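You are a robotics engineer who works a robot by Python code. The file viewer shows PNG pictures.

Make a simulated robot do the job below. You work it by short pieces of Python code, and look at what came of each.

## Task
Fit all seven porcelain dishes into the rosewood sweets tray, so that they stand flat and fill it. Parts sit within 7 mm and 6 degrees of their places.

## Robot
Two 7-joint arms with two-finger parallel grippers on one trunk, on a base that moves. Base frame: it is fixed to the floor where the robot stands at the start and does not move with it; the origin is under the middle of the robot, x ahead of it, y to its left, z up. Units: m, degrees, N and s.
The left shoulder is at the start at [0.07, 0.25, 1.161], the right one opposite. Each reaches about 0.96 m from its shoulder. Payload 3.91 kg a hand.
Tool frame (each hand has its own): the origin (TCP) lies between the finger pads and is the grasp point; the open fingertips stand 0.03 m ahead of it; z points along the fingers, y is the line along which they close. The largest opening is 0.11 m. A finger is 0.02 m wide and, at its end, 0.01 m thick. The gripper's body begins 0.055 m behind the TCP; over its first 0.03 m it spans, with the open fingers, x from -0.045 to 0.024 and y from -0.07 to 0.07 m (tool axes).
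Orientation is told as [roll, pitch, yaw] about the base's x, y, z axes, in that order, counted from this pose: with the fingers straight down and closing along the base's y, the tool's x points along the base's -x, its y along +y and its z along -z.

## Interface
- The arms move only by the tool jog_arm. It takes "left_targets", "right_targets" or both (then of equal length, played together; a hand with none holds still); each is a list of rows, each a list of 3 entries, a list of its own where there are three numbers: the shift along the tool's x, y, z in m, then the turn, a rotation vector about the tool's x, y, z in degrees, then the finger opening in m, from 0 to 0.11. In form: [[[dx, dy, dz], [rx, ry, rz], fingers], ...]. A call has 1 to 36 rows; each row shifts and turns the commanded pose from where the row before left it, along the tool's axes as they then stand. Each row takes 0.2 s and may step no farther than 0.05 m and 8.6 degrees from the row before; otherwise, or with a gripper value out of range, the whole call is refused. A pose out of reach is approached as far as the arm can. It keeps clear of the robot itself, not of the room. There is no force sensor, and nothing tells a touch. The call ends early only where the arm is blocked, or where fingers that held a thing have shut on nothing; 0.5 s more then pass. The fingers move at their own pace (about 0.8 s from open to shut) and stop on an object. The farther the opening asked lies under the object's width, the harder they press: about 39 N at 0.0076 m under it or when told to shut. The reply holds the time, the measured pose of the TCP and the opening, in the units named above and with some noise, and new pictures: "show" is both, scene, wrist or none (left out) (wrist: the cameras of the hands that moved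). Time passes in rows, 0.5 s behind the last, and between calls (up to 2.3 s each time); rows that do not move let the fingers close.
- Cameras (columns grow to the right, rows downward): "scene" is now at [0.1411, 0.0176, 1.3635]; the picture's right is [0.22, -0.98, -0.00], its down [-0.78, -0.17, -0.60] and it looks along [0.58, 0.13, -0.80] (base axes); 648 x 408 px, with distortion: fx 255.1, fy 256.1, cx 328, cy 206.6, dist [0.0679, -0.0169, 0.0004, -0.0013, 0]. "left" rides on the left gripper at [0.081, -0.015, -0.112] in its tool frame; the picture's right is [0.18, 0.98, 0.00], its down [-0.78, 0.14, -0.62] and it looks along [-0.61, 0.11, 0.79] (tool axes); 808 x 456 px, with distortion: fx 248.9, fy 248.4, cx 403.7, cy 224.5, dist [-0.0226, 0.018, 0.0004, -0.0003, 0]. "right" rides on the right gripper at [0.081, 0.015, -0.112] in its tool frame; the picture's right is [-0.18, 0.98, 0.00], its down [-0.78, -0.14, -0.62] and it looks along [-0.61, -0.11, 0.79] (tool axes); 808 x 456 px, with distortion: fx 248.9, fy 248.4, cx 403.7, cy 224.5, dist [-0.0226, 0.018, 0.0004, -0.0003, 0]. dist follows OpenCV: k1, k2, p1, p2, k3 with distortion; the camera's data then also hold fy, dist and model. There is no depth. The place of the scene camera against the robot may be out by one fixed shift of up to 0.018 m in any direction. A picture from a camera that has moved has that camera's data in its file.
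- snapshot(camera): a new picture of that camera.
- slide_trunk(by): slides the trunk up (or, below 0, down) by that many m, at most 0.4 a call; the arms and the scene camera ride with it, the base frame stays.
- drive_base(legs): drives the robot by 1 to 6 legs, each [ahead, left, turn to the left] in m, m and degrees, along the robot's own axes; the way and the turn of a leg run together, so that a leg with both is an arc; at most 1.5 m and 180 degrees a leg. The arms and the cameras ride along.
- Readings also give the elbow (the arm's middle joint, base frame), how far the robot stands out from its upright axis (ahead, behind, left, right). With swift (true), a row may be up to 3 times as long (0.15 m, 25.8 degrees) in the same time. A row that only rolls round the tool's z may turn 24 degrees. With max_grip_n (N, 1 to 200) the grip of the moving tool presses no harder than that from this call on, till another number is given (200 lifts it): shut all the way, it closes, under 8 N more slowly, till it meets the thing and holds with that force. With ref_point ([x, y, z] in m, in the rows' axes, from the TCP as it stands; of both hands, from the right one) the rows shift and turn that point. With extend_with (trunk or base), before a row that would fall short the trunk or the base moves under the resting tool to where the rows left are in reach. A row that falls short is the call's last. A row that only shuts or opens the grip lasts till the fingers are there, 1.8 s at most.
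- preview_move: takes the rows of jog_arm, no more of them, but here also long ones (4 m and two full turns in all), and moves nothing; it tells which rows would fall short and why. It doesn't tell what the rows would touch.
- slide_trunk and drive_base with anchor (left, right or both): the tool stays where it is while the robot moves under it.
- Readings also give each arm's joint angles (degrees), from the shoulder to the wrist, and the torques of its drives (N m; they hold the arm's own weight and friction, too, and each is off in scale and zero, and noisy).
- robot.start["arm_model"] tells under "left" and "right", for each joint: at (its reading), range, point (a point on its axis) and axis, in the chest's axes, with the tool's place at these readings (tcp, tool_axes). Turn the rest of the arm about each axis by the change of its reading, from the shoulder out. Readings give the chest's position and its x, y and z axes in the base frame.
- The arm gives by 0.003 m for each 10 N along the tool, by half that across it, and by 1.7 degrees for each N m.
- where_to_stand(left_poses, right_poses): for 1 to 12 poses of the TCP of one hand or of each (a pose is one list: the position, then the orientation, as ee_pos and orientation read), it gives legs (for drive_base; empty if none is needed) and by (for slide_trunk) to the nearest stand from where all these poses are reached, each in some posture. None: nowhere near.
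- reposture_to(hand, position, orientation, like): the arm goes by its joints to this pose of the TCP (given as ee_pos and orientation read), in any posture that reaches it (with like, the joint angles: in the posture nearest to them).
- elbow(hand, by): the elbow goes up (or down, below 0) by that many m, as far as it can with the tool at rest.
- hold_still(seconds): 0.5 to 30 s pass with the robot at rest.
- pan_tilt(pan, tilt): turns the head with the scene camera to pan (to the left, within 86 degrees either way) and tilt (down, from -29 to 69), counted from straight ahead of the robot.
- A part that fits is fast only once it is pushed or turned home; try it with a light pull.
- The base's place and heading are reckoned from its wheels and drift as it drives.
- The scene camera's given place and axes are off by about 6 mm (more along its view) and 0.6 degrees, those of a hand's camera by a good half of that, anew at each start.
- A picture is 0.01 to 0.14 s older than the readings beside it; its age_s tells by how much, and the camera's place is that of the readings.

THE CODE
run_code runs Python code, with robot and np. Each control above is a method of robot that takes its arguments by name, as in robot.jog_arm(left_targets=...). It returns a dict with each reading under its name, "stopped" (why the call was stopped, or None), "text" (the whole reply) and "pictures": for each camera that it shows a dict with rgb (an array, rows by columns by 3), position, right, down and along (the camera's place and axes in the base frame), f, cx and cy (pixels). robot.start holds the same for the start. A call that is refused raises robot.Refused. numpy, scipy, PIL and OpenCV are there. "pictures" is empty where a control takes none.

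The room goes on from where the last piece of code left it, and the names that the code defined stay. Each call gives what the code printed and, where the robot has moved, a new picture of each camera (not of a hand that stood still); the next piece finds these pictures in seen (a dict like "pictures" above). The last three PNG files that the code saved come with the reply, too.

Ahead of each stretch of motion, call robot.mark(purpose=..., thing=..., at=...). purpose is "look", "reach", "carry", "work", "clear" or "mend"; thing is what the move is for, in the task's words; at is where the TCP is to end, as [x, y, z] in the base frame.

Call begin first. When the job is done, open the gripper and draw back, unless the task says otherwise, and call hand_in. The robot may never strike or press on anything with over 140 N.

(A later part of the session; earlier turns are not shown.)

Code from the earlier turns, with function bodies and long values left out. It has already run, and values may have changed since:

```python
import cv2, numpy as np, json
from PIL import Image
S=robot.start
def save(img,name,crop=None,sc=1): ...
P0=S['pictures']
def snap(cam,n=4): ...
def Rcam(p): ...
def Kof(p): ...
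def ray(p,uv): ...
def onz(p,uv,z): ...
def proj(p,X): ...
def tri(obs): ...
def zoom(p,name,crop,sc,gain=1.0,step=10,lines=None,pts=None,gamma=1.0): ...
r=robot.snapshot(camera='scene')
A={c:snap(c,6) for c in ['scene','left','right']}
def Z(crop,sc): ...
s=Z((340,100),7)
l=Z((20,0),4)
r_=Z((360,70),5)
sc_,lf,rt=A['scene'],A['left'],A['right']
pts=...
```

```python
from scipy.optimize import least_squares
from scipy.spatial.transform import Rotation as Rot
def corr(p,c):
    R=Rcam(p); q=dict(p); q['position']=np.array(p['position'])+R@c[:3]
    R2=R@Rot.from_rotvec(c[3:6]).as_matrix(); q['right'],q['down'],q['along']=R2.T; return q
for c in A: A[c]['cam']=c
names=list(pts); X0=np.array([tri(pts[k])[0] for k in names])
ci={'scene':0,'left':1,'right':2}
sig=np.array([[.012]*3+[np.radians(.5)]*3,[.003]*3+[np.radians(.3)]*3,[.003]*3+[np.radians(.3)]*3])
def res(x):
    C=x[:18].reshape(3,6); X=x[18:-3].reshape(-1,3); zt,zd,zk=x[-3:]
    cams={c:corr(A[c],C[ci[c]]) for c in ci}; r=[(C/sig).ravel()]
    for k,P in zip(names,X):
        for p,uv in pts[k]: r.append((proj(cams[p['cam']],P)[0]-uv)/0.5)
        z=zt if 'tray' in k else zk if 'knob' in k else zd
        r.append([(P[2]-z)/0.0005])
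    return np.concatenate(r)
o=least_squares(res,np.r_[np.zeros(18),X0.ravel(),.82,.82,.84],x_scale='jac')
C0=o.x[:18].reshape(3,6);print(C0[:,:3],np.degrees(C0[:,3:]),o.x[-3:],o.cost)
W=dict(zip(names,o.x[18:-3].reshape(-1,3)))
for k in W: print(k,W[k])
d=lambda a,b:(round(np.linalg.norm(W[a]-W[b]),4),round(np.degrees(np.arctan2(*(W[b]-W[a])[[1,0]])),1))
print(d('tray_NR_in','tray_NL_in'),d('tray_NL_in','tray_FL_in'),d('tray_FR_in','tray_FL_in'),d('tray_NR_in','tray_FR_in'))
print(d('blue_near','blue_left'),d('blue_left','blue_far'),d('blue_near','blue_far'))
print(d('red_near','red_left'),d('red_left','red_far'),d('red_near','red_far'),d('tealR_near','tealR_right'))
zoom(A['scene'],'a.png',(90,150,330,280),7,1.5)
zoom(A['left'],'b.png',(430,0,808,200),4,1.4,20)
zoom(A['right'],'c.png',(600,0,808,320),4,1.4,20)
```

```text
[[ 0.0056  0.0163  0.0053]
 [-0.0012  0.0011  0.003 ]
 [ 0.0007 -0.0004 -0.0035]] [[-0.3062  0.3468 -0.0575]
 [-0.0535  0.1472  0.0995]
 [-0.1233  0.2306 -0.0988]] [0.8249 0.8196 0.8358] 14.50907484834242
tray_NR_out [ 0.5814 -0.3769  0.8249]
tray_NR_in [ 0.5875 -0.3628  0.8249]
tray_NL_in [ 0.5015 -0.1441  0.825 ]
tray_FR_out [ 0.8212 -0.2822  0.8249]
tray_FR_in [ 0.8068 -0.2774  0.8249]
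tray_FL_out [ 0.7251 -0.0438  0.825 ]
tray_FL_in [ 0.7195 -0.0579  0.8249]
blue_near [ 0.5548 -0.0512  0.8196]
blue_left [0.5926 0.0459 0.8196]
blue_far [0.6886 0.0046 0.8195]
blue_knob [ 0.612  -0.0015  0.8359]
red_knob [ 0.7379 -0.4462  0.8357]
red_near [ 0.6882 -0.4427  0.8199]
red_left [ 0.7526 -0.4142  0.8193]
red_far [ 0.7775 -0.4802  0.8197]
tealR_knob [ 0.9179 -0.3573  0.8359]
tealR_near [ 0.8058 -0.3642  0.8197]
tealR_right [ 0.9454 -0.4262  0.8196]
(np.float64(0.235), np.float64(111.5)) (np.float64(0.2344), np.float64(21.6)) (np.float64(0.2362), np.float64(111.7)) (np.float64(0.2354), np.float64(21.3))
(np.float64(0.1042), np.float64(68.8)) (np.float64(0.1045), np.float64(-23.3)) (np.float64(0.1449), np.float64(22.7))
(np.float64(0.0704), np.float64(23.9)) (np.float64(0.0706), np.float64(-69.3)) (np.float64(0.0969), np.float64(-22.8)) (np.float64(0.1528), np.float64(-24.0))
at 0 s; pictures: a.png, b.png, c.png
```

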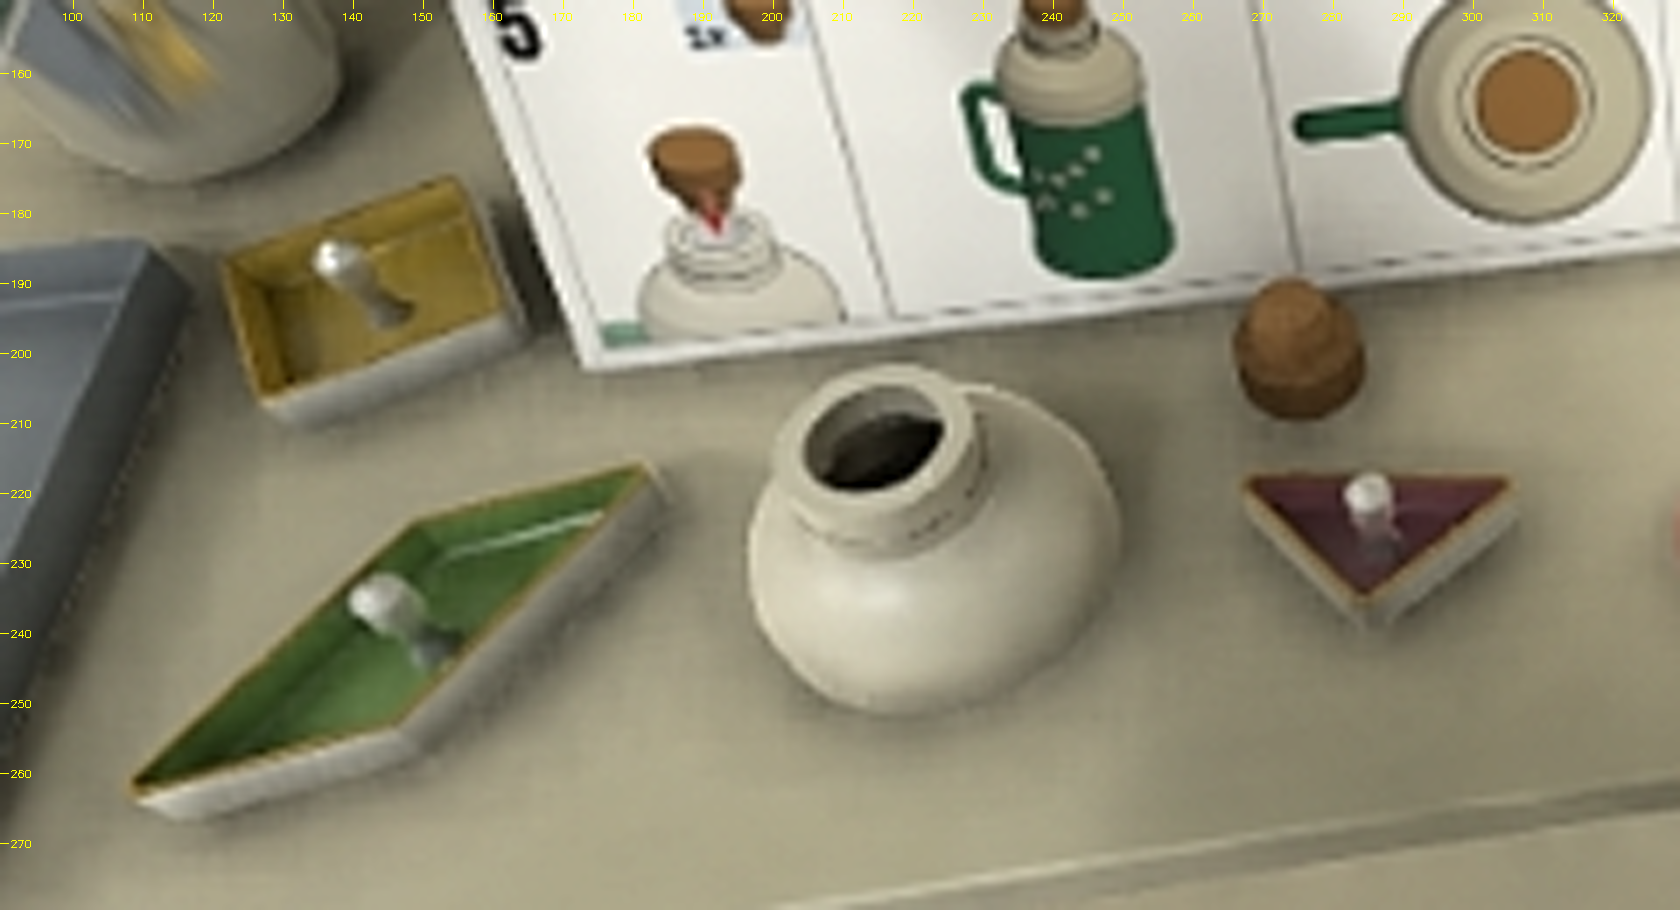

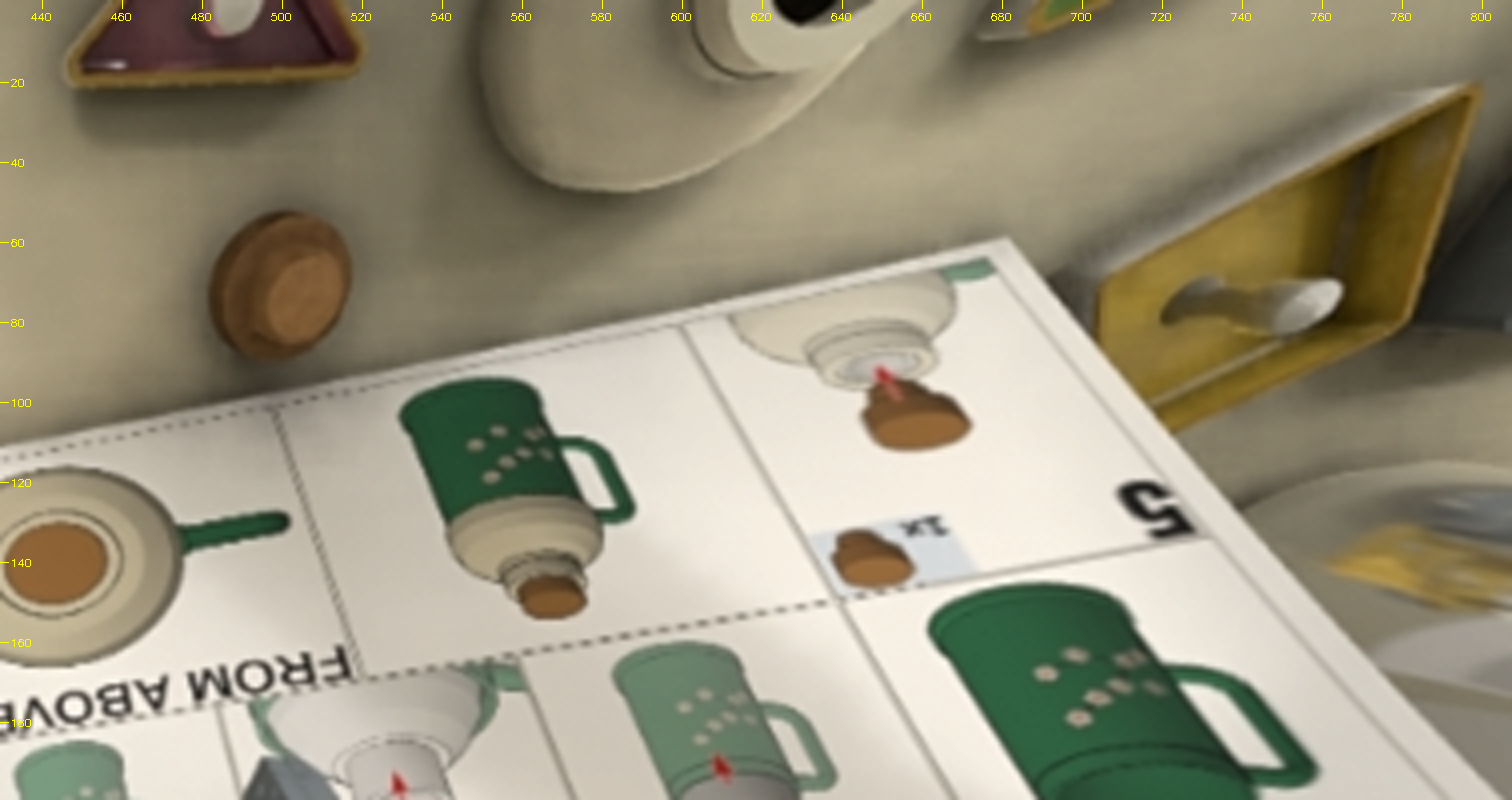

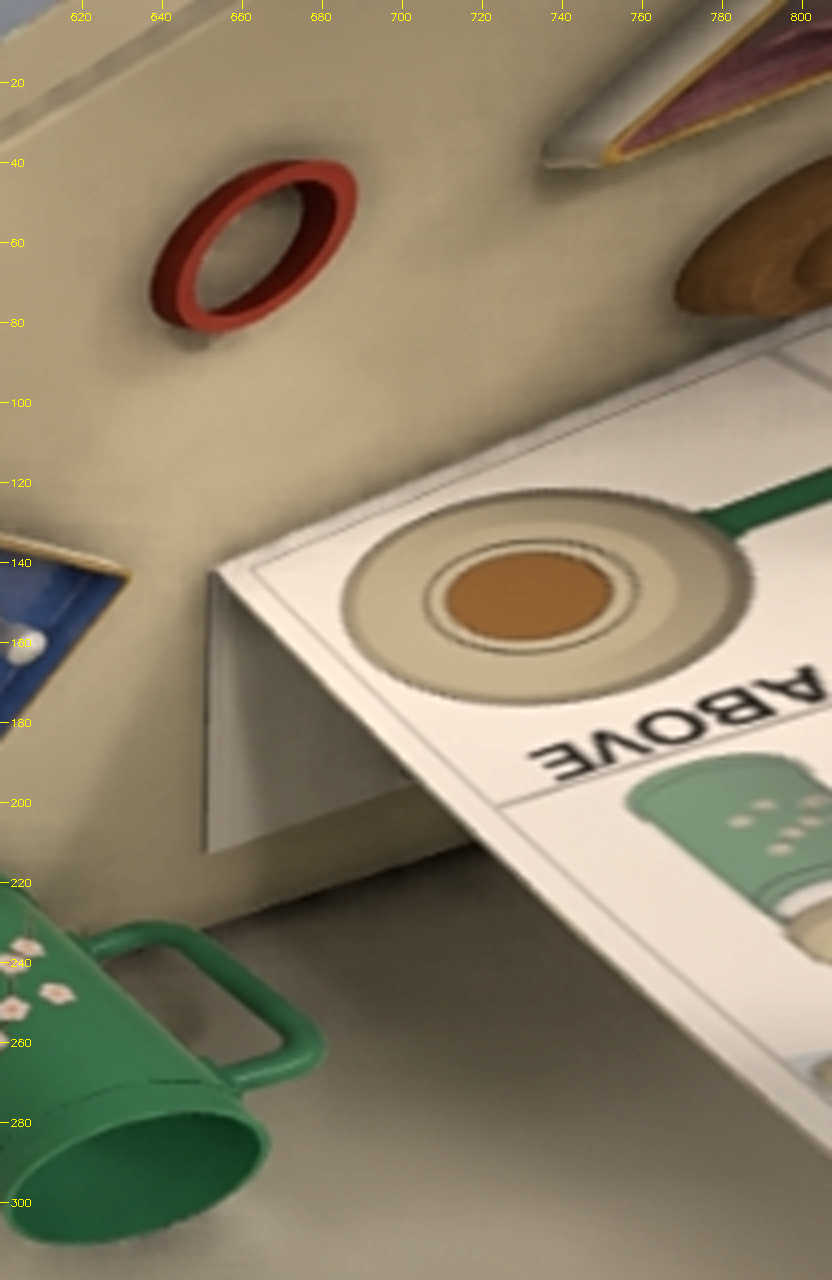

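```python
B={c:corr(A[c],C0[ci[c]]) for c in ci}
s2=Z((90,150),7); l2=Z((430,0),4); r2=Z((600,0),4)
zd=.8196
G={'green':[s2(128,790),s2(400,725),s2(648,460),s2(412,522)],'yellow':[s2(263,404),s2(503,314),s2(455,175),s2(220,263)],
'red2':[s2(1364,604),s2(1515,477),s2(1240,477)],'tealL':[s(398,165),s(718,270),s(803,89)],'tealR':[s(1120,385),s(1222,200),s(878,87)]}
for k,v in G.items():
    X=onz(B['scene'],v,zd); print(k); print(X[:,:2]); D=np.roll(X,-1,0)-X
    print(' len',np.linalg.norm(D,axis=1),'ang',np.degrees(np.arctan2(D[:,1],D[:,0])),'cen',X.mean(0))
for k,v in {'green':s2(378,598),'yellow':s2(335,257),'red2':s2(1367,490),'tealL':s(648,142),'tealR':s(1084,185)}.items(): print(k,'knob',onz(B['scene'],v,.836))
print('yellow knob',tri([(B['scene'],s2(335,257)),(B['left'],l2(1312,303))]))
print('yellow corner',tri([(B['scene'],s2(263,404)),(B['left'],l2(1481,85))]))
print('card BL',tri([(B['scene'],s2(585,371)),(B['left'],l2(1006,237))]))
print('card BR',tri([(B['scene'],(332.6,184.3)),(B['left'],(400,118)),(B['right'],r2(214,569))]))
print('tray bottom NL',tri([(B['scene'],s(545,956)),(B['right'],r_(853,141))]))
zoom(A['scene'],'a.png',(0,0,648,408),2.5,1.5,20)
zoom(A['left'],'b.png',(0,0,808,456),2,1.4,20)
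zoom(A['right'],'c.png',(0,0,808,456),2,1.4,20)
```

```text
green
[[0.268  0.518 ]
 [0.3031 0.4538]
 [0.41   0.4348]
 [0.3707 0.4964]]
 len [0.0732 0.1086 0.0731 0.105 ] ang [-61.3576 -10.0703 122.5392 168.1129] cen [0.3379 0.4757 0.8196]
yellow
[[0.404  0.5752]
 [0.4581 0.52  ]
 [0.5166 0.5775]
 [0.458  0.6321]]
 len [0.0773 0.082  0.0802 0.0784] ang [ -45.5575   44.4719  137.0187 -133.499 ] cen [0.4592 0.5762 0.8196]
red2
[[0.4069 0.1732]
 [0.4675 0.137 ]
 [0.4467 0.232 ]]
 len [0.0706 0.0973 0.071 ] ang [ -30.9083  102.333  -124.0865] cen [0.4404 0.1807 0.8196]
tealL
[[ 0.899  -0.0597]
 [ 0.8507 -0.2042]
 [ 0.9981 -0.2488]]
 len [0.1524 0.154  0.2135] ang [-108.4591  -16.8268  117.6717] cen [ 0.9159 -0.1709  0.8196]
tealR
[[ 0.8068 -0.3632]
 [ 0.9448 -0.4263]
 [ 1.0065 -0.284 ]]
 len [0.1517 0.1551 0.2148] ang [ -24.573    66.5508 -158.3771] cen [ 0.9194 -0.3579  0.8196]
green knob [0.3358 0.474  0.836 ]
yellow knob [0.4591 0.5764 0.836 ]
red2 knob [0.4411 0.1811 0.836 ]
tealL knob [ 0.9155 -0.1694  0.836 ]
tealR knob [ 0.9198 -0.3568  0.836 ]
yellow knob (array([0.4589, 0.5768, 0.838 ]), [array([-0.7, -0.5]), array([-1.8, -0.3])])
yellow corner (array([0.4053, 0.5792, 0.8195]), [array([-1.1, -0.7]), array([-3.9,  0. ])])
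card BL (array([0.452 , 0.4954, 0.8013]), [array([-0.6, -0.4]), array([-1.4, -0.3])])
card BR (array([0.6067, 0.0984, 0.8001]), [array([-0.2, -0.2]), array([-0.2, -0.3]), array([-0.3,  0.1])])
tray bottom NL (array([ 0.4866, -0.1388,  0.8011]), [array([-0.1, -0.2]), array([-0.2, -0.3])])
at 0 s; pictures: a.png, b.png, c.png
```

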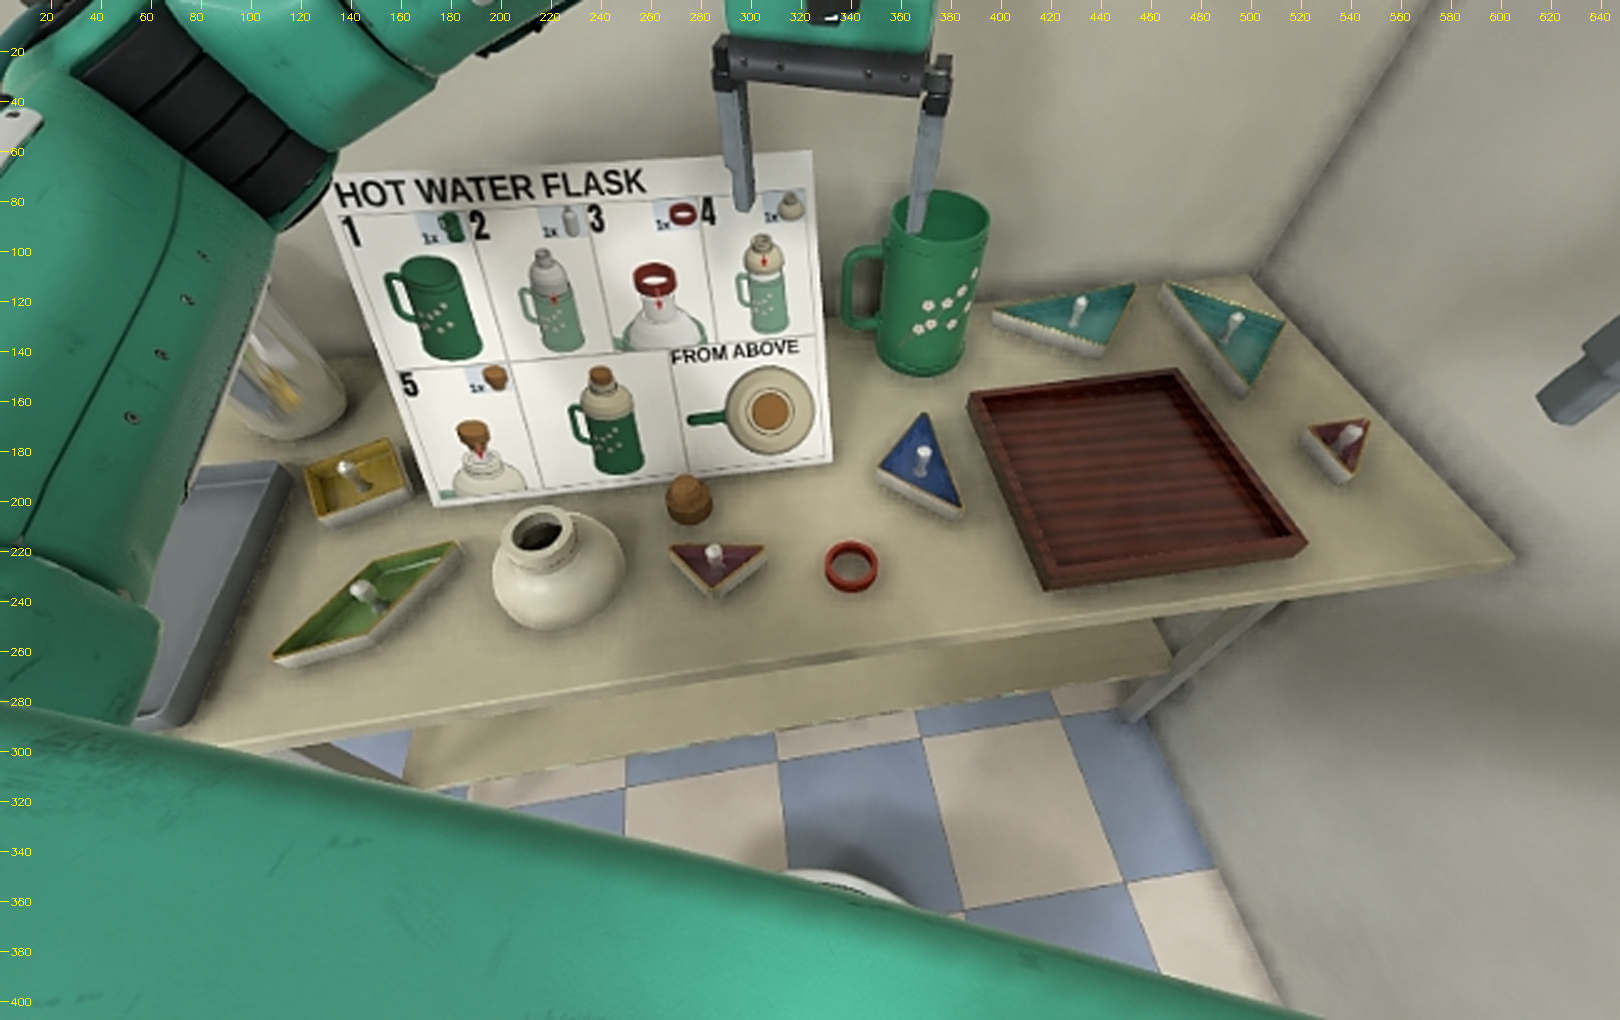

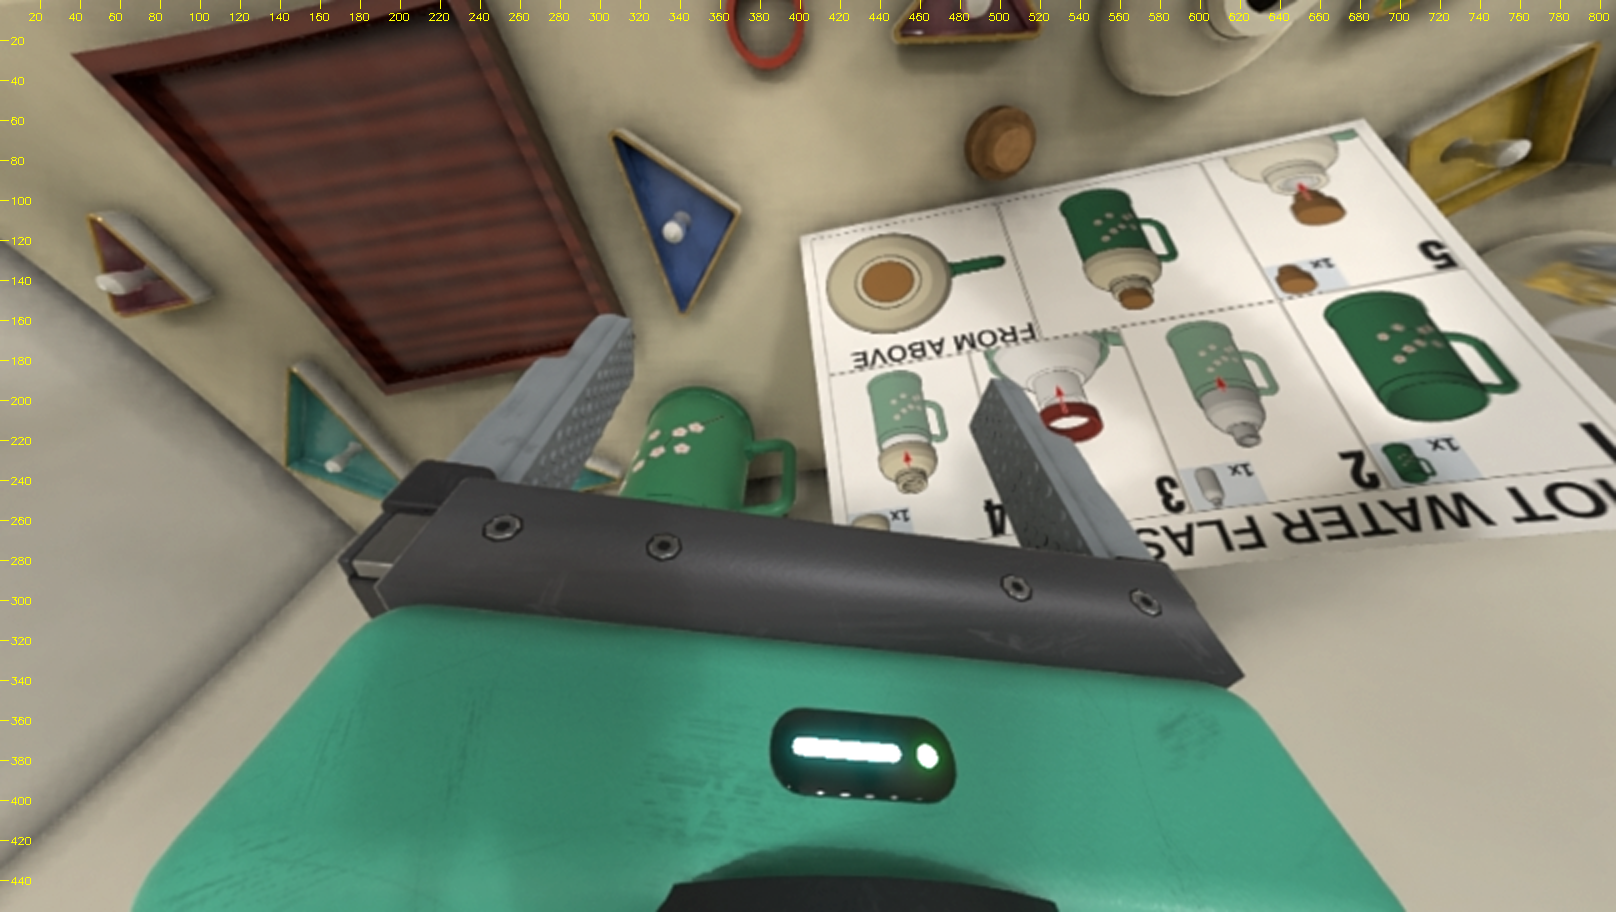

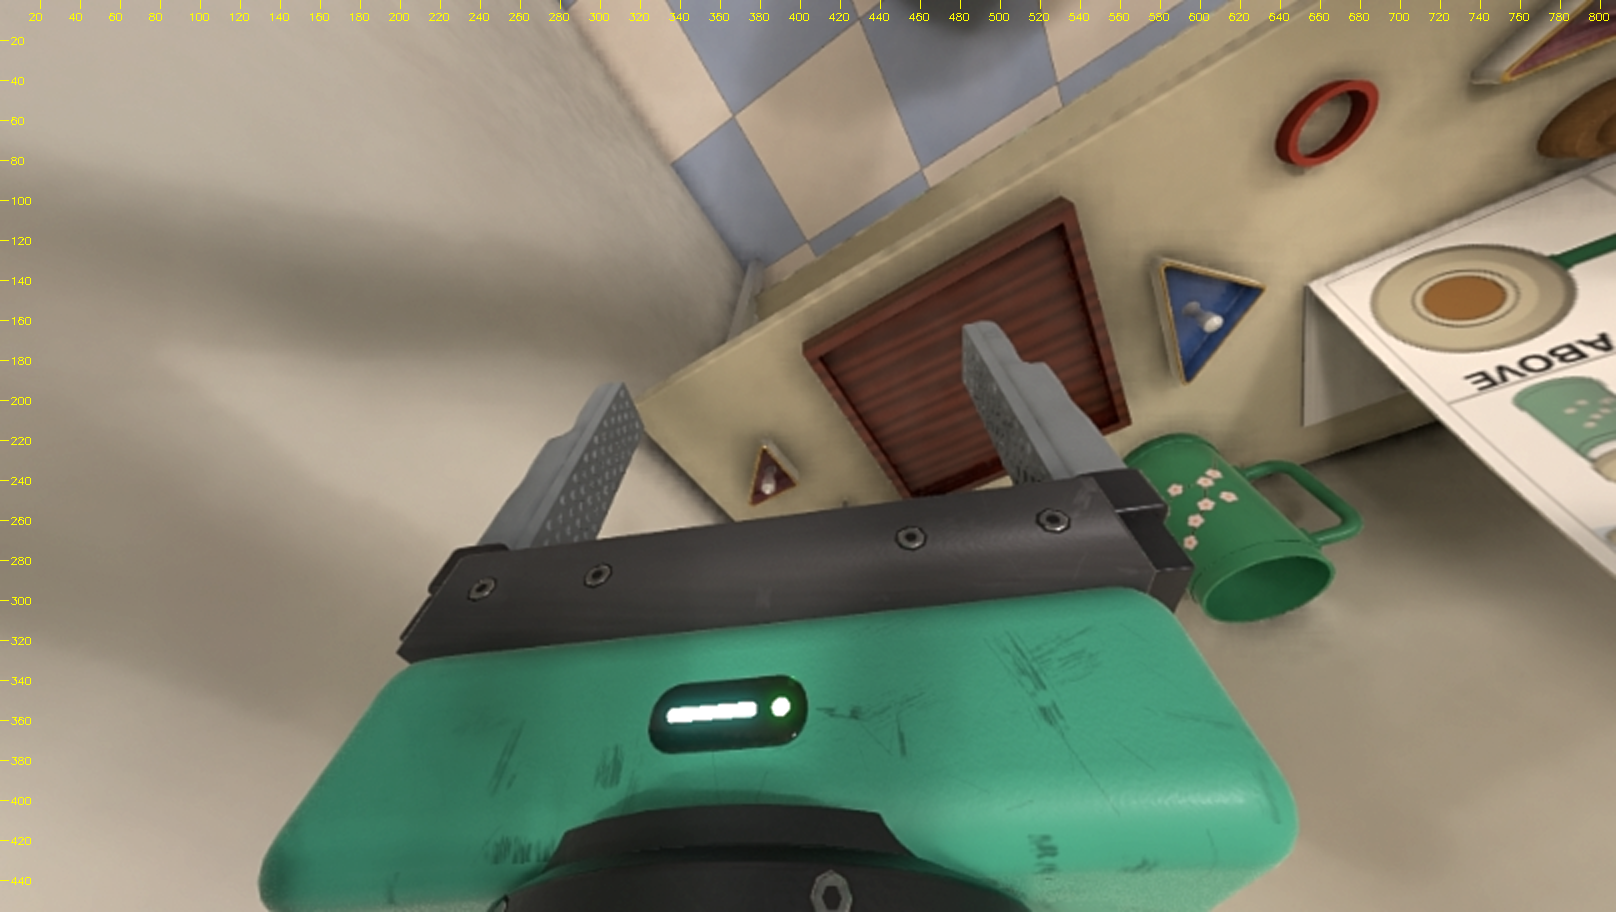

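```python
s3=Z((0,0),2.5); l3=Z((0,0),2)
print('table NR',onz(B['scene'],s3(1515,556),.8),'FR',onz(B['scene'],s3(1248,275),.8),'near left',onz(B['scene'],s3(200,745),.8),'far left',onz(B['scene'],s3(345,355),.8))
print('floor wall',onz(B['scene'],[s3(1150,730),s3(1275,1000)],0))
print('mug top',tri([(B['scene'],s3(940,216)),(B['right'],l3(1268,588))]))
print('mug rim',onz(B['scene'],[s3(891,216),s3(989,216)],.96),'mug base',onz(B['scene'],[s3(877,350),s3(963,345),s3(922,377)],.8))
# card plane
BL=np.array([.452,.4954,.80]);BR=np.array([.6067,.0984,.80])
print('card 4',tri([(B['scene'],s3(466,219)),(B['left'],l3(1375,487))]))
Pc=tri([(B['scene'],s3(466,211)),(B['left'],l3(1378,490))])[0]
n=np.cross(BR-BL,Pc-BL);n/=np.linalg.norm(n)
def onpl(p,uv,n,P): d=ray(p,uv);o=p['position'];return o+d*((P-o)@n/(d@n))
TR=onpl(B['scene'],s3(811,151),n,BL);TL=TR+BL-BR;print('card top',TR,TL,n)
print('shoulder top',tri([(B['scene'],s3(538,528)),(B['left'],l3(1275,-12))]), onz(B['scene'],[s3(492,575),s3(625,570)],.81))
print('liner base',onz(B['scene'],[s3(345,405),s3(290,440),s3(240,415)],.81))
print('cork',tri([(B['scene'],s3(686,487)),(B['left'],l3(1010,149))]))
def top(p,z,x0=0.1,x1=1.15,y0=-.7,y1=.85,res=.001):
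    xs=np.arange(x1,x0,-res);ys=np.arange(y1,y0,-res);XX,YY=np.meshgrid(xs,ys,indexing='ij')
    uv=proj(p,np.c_[XX.ravel(),YY.ravel(),np.full(XX.size,z)]).reshape(*XX.shape,2).astype(np.float32)
    a=cv2.remap(p['rgb'],uv[...,0],uv[...,1],cv2.INTER_CUBIC)
    a=np.clip(a*1.5,0,255).astype(np.uint8)
    g=0.1 if res>=.0007 else .02
    for x in np.arange(np.ceil(x0/g)*g,x1,g):
        r=int((x1-x)/res);cv2.line(a,(0,r),(10,r),(255,255,0));cv2.putText(a,'%.2f'%x,(12,r+4),0,.4,(255,255,0))
    for y in np.arange(np.ceil(y0/g)*g,y1,g):
        c=int((y1-y)/res);cv2.line(a,(c,0),(c,10),(255,255,0));cv2.putText(a,'%.2f'%y,(c-14,22),0,.4,(255,255,0))
    return a
Image.fromarray(top(B['scene'],.82)).save('a.png')
```

```text
table NR [ 0.6279 -0.5817  0.8   ] FR [ 1.0747 -0.4107  0.8   ] near left [0.1959 0.5362 0.8   ] far left [0.6442 0.7287 0.8   ]
floor wall [[ 0.7145 -0.5695  0.    ]
 [ 0.3053 -0.722   0.    ]]
mug top (array([0.8245, 0.0261, 0.9749]), [array([-0. ,  0.1]), array([0.1, 0.2])])
mug rim [[ 0.8413  0.081   0.96  ]
 [ 0.8638 -0.0272  0.96  ]] mug base [[ 0.8081  0.0791  0.8   ]
 [ 0.8419 -0.0302  0.8   ]
 [ 0.769   0.015   0.8   ]]
card 4 (array([0.6272, 0.45  , 1.0261]), [array([-1. , -1.3]), array([-2.7, -1.9])])
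card top [0.7553 0.1535 1.0591] [0.6006 0.5505 1.0591] [-0.7949 -0.3097  0.5218]
shoulder top (array([0.4136, 0.3364, 0.8638]), [array([-0.5, -0.2]), array([-1.3, -0.1])]) [[0.3841 0.3873 0.81  ]
 [0.4159 0.2661 0.81  ]]
liner base [[0.5581 0.6621 0.81  ]
 [0.4969 0.6837 0.81  ]
 [0.5183 0.7603 0.81  ]]
cork (array([0.5122, 0.2353, 0.8315]), [array([-0.5, -0.2]), array([-1. , -0.1])])
at 0 s; pictures: a.png
```

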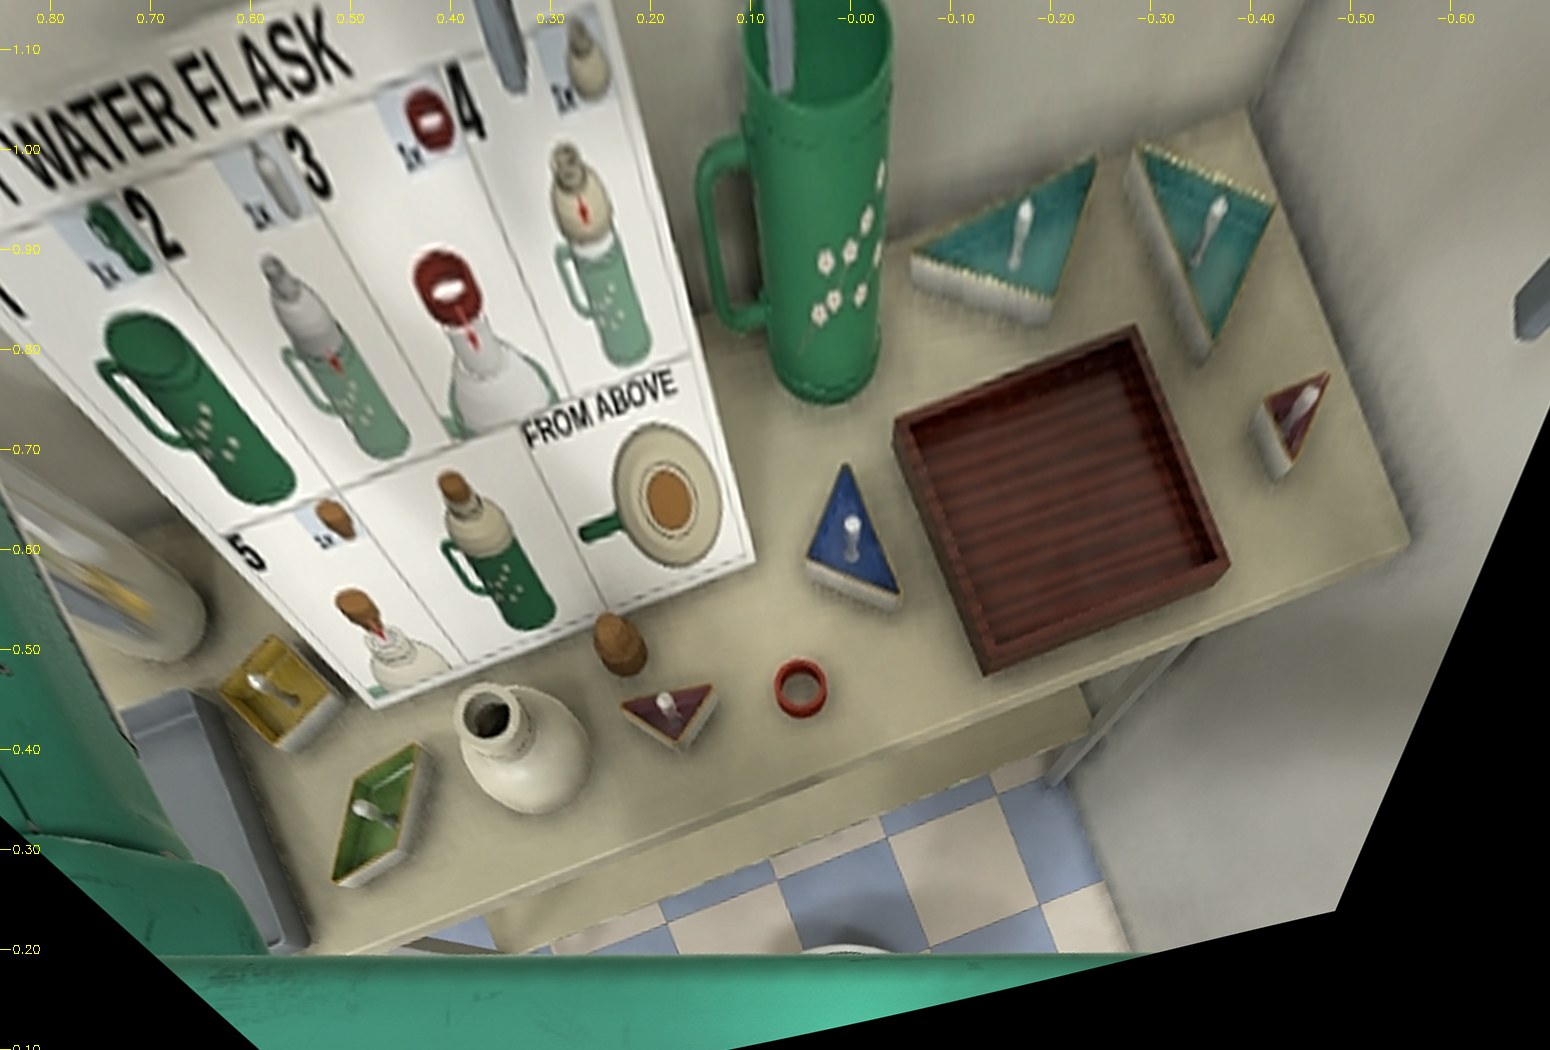

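```python
TH=np.radians(21.4); U=np.array([np.cos(TH),np.sin(TH),0]);V=np.array([-np.sin(TH),np.cos(TH),0])
uvz=lambda X:np.array([np.dot(X,U),np.dot(X,V),np.asarray(X)[...,2]]).T
xyz=lambda u,v,z:U*u+V*v+np.array([0,0,z])
# wall corner as a vertical line
rows=[];rhs=[]
for p,uv in [(B['scene'],s3(1300,207)),(B['scene'],s3(1420,27)),(B['left'],l3(40,830)),(B['left'],l3(300,582))]:
    d_=ray(p,uv);n_=np.array([-d_[1],d_[0]]);n_/=np.linalg.norm(n_);rows.append(n_);rhs.append(n_@p['position'][:2]);print(np.degrees(np.arctan2(d_[1],d_[0])))
c_=np.linalg.lstsq(np.array(rows),np.array(rhs),rcond=None)[0];print('corner',c_,uvz(np.r_[c_,0]))
print('table back',uvz(onz(B['scene'],[s3(1248,275),s3(1150,286),s3(985,303),s3(835,318)],.8)))
print('leg foot',uvz(onz(B['scene'],s3(1128,720),0)))
for z in [.1,.2,.3,.4]: print(z,'shelf',uvz(onz(B['scene'],s3(900,712),z)),uvz(onz(B['right'],l3(900,205),z)),'base front',onz(B['scene'],s3(820,870),z))
def pose(u,v,z,psi): return [*map(float,xyz(u,v,z)),0,0,float((psi+21.4+180)%360-180)]
Lp=[pose(.6376,.369,.852,30),pose(.486,.32,.852,40),pose(.477,.0075,.852,0),pose(.444,-.464,.86,-18),pose(.532,-.376,.86,-39),pose(.591,-.337,.86,98)]
Rp=[pose(.79,-.492,.852,-15),pose(.7253,-.668,.852,-45),pose(.524,-.6846,.852,-60),pose(.532,-.513,.86,-110),pose(.61,-.435,.86,-134)]
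print(robot.where_to_stand(left_poses=Lp,right_poses=Rp))
print(robot.where_to_stand(right_poses=Rp))
print(robot.where_to_stand(left_poses=Lp))
print(robot.preview_move(right_targets=[[[-0.2,0.1,0.2],[0,0,30],0.05]]))
```

```text
-24.61496379678023
-24.90534471632809
-40.47977157045495
-40.726232125572054
corner [ 1.0909 -0.4319] [ 0.8581 -0.8002  0.    ]
table back [[ 0.8507 -0.7745  0.8   ]
 [ 0.8514 -0.6302  0.8   ]
 [ 0.8543 -0.3909  0.8   ]
 [ 0.8554 -0.1781  0.8   ]]
leg foot [ 0.4833 -0.7557  0.    ]
0.1 shelf [ 0.5372 -0.2684  0.1   ] [ 0.527  -0.3978  0.1   ] base front [0.3018 0.043  0.1   ]
0.2 shelf [ 0.5044 -0.2501  0.2   ] [ 0.5002 -0.4018  0.2   ] base front [0.2882 0.0403 0.2   ]
0.3 shelf [ 0.4716 -0.2317  0.3   ] [ 0.4733 -0.4057  0.3   ] base front [0.2747 0.0377 0.3   ]
0.4 shelf [ 0.4388 -0.2134  0.4   ] [ 0.4464 -0.4097  0.4   ] base front [0.2612 0.0351 0.4   ]
{'stopped': None, 'text': 'legs: [[0.225, -0.15, 0.0], [0.0, 0.0, 15.0]]\nby: 0.1', 'legs': [[0.225, -0.15, 0.0], [0.0, 0.0, 15.0]], 'by': 0.1, 'pictures': {}}
{'stopped': None, 'text': 'legs: [[0.225, -0.075, 0.0], [0.0, 0.0, 15.0]]\nby: 0.0', 'legs': [[0.225, -0.075, 0.0], [0.0, 0.0, 15.0]], 'by': 0.0, 'pictures': {}}
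{'stopped': None, 'text': 'legs: [[0.075, -0.075, 0.0]]\nby: 0.0', 'legs': [[0.075, -0.075, 0.0]], 'by': 0.0, 'pictures': {}}
{'stopped': None, 'text': 'every row is in reach', 'every row is in reach': '', 'pictures': {}}
at 0 s; pictures: scene
```

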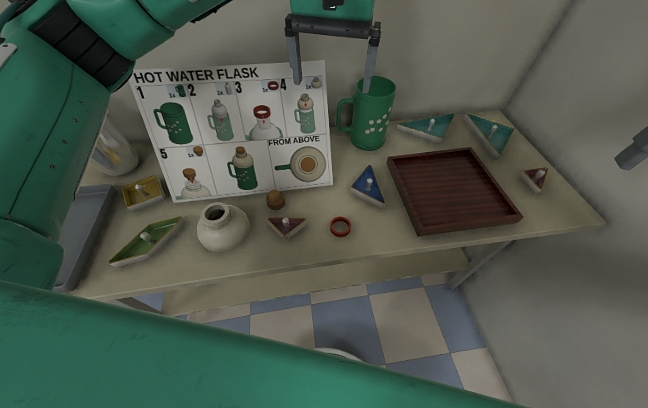

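```python
robot.mark(purpose='reach',thing='porcelain dishes (stand square to the table)',at=[0.64,-0.17,1.145])
r=robot.drive_base(legs=[[0.0954,-0.021,21.2]]); print(r['text'])
robot.mark(purpose='look',thing='rosewood sweets tray',at=[float(x) for x in r['right_ee_pos']])
r=robot.pan_tilt(pan=-20,tilt=52); print(r['text']); last=r
```

```text
clock: 1.9
left_ee_pos: [0.5875, 0.3032, 1.1335]
left_orientation: [0.2, 0.1, 22.2]
left_grip_width: 0.1098
left_joint angles: [92.8, 26.9, -68.5, 96.3, -84.8, 112.3, -109.1]
left_joint torques: [24.5, -1.68, 8.52, 0.5, 0.19, 0.09, 0.44]
left_elbow: [0.3431, 0.5448, 1.1839]
right_ee_pos: [0.6416, -0.1591, 1.1447]
right_orientation: [0.1, 0.1, 22.1]
right_grip_width: 0.1099
right_joint angles: [91.4, 67.8, -61.6, 119.6, -73.8, 115.2, -124.4]
right_joint torques: [20.98, -0.08, 5.52, -1.69, 0.12, 0.11, 0.09]
right_elbow: [0.5488, -0.4832, 1.1737]
trunk travel left (down, up): [-0.596, 0.344]
robot x, y, heading: [0.0985, -0.0002, 21.9]
stands out: [0.621, 0.29, 0.493, 0.695]
chest position: [0.1011, -0.0007, 1.1603]
chest axes: [[0.9261, 0.3772, -0.0044], [-0.3772, 0.9261, 0.0008], [0.0044, 0.0009, 1.0]]
head pan, tilt: [12.4, 53.2]
clock: 3.3
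left_ee_pos: [0.5872, 0.3022, 1.1355]
left_orientation: [0.2, 0.0, 22.2]
left_grip_width: 0.1098
left_joint angles: [92.8, 26.9, -68.5, 96.3, -84.8, 112.3, -109.1]
left_joint torques: [24.18, -1.63, 8.68, -0.18, 0.1, 0.02, 0.43]
left_elbow: [0.3435, 0.5464, 1.1854]
right_ee_pos: [0.6404, -0.1602, 1.1457]
right_orientation: [0.1, 0.0, 22.1]
right_grip_width: 0.1099
right_joint angles: [91.4, 67.8, -61.6, 119.6, -73.8, 115.2, -124.4]
right_joint torques: [20.43, -0.66, 4.94, -1.22, 0.05, 0.09, -0.02]
right_elbow: [0.5488, -0.4832, 1.1737]
trunk travel left (down, up): [-0.596, 0.344]
robot x, y, heading: [0.0985, -0.0002, 21.8]
stands out: [0.62, 0.29, 0.493, 0.696]
chest position: [0.1008, -0.0026, 1.1603]
chest axes: [[0.9263, 0.3768, -0.0037], [-0.3768, 0.9263, 0.001], [0.0038, 0.0005, 1.0]]
head pan, tilt: [-19.9, 52.1]
at 3 s; pictures: scene, right, left
```

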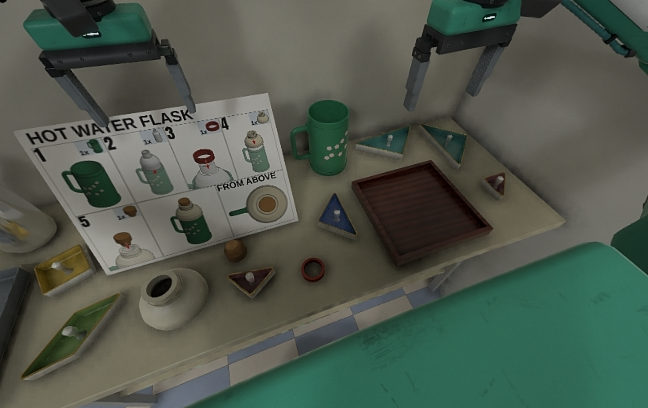

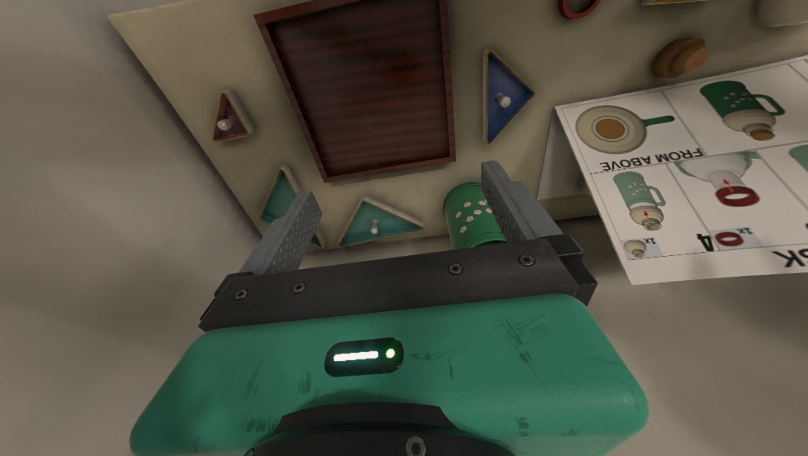

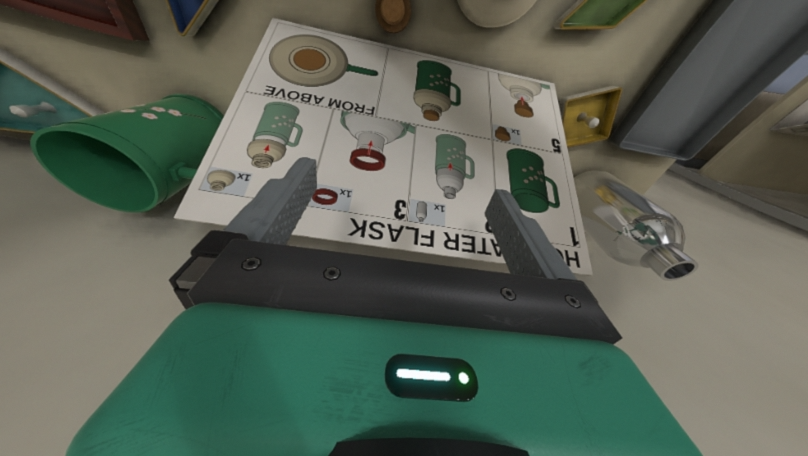

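```python
def shot(c,n=4):
    p=snap(c,n);p['cam']=c;return p
A1={c:shot(c,6) for c in ['scene','left','right']}
for c in A1: print(c,A1[c]['position'],A1[c]['along'],seen[c]['position'],seen[c]['along'])
zoom(A1['scene'],'a.png',(300,0,648,280),4,1.6,20)
zoom(A1['right'],'b.png',(200,0,560,270),4,1.7,20)
zoom(A1['left'],'c.png',(480,0,808,300),4,1.4,20)
```

```text
scene [0.2372 0.0208 1.3653] [ 0.6114  0.0233 -0.791 ] [0.2372 0.0208 1.3653] [ 0.6114  0.0233 -0.791 ]
left [0.5182 0.2591 1.2476] [ 0.5163  0.3298 -0.7904] [0.5182 0.2591 1.2476] [ 0.5163  0.3298 -0.7904]
right [ 0.5619 -0.1774  1.256 ] [ 0.6008  0.1275 -0.7893] [ 0.5619 -0.1774  1.256 ] [ 0.6008  0.1275 -0.7893]
at 3 s; pictures: a.png, b.png, c.png
```

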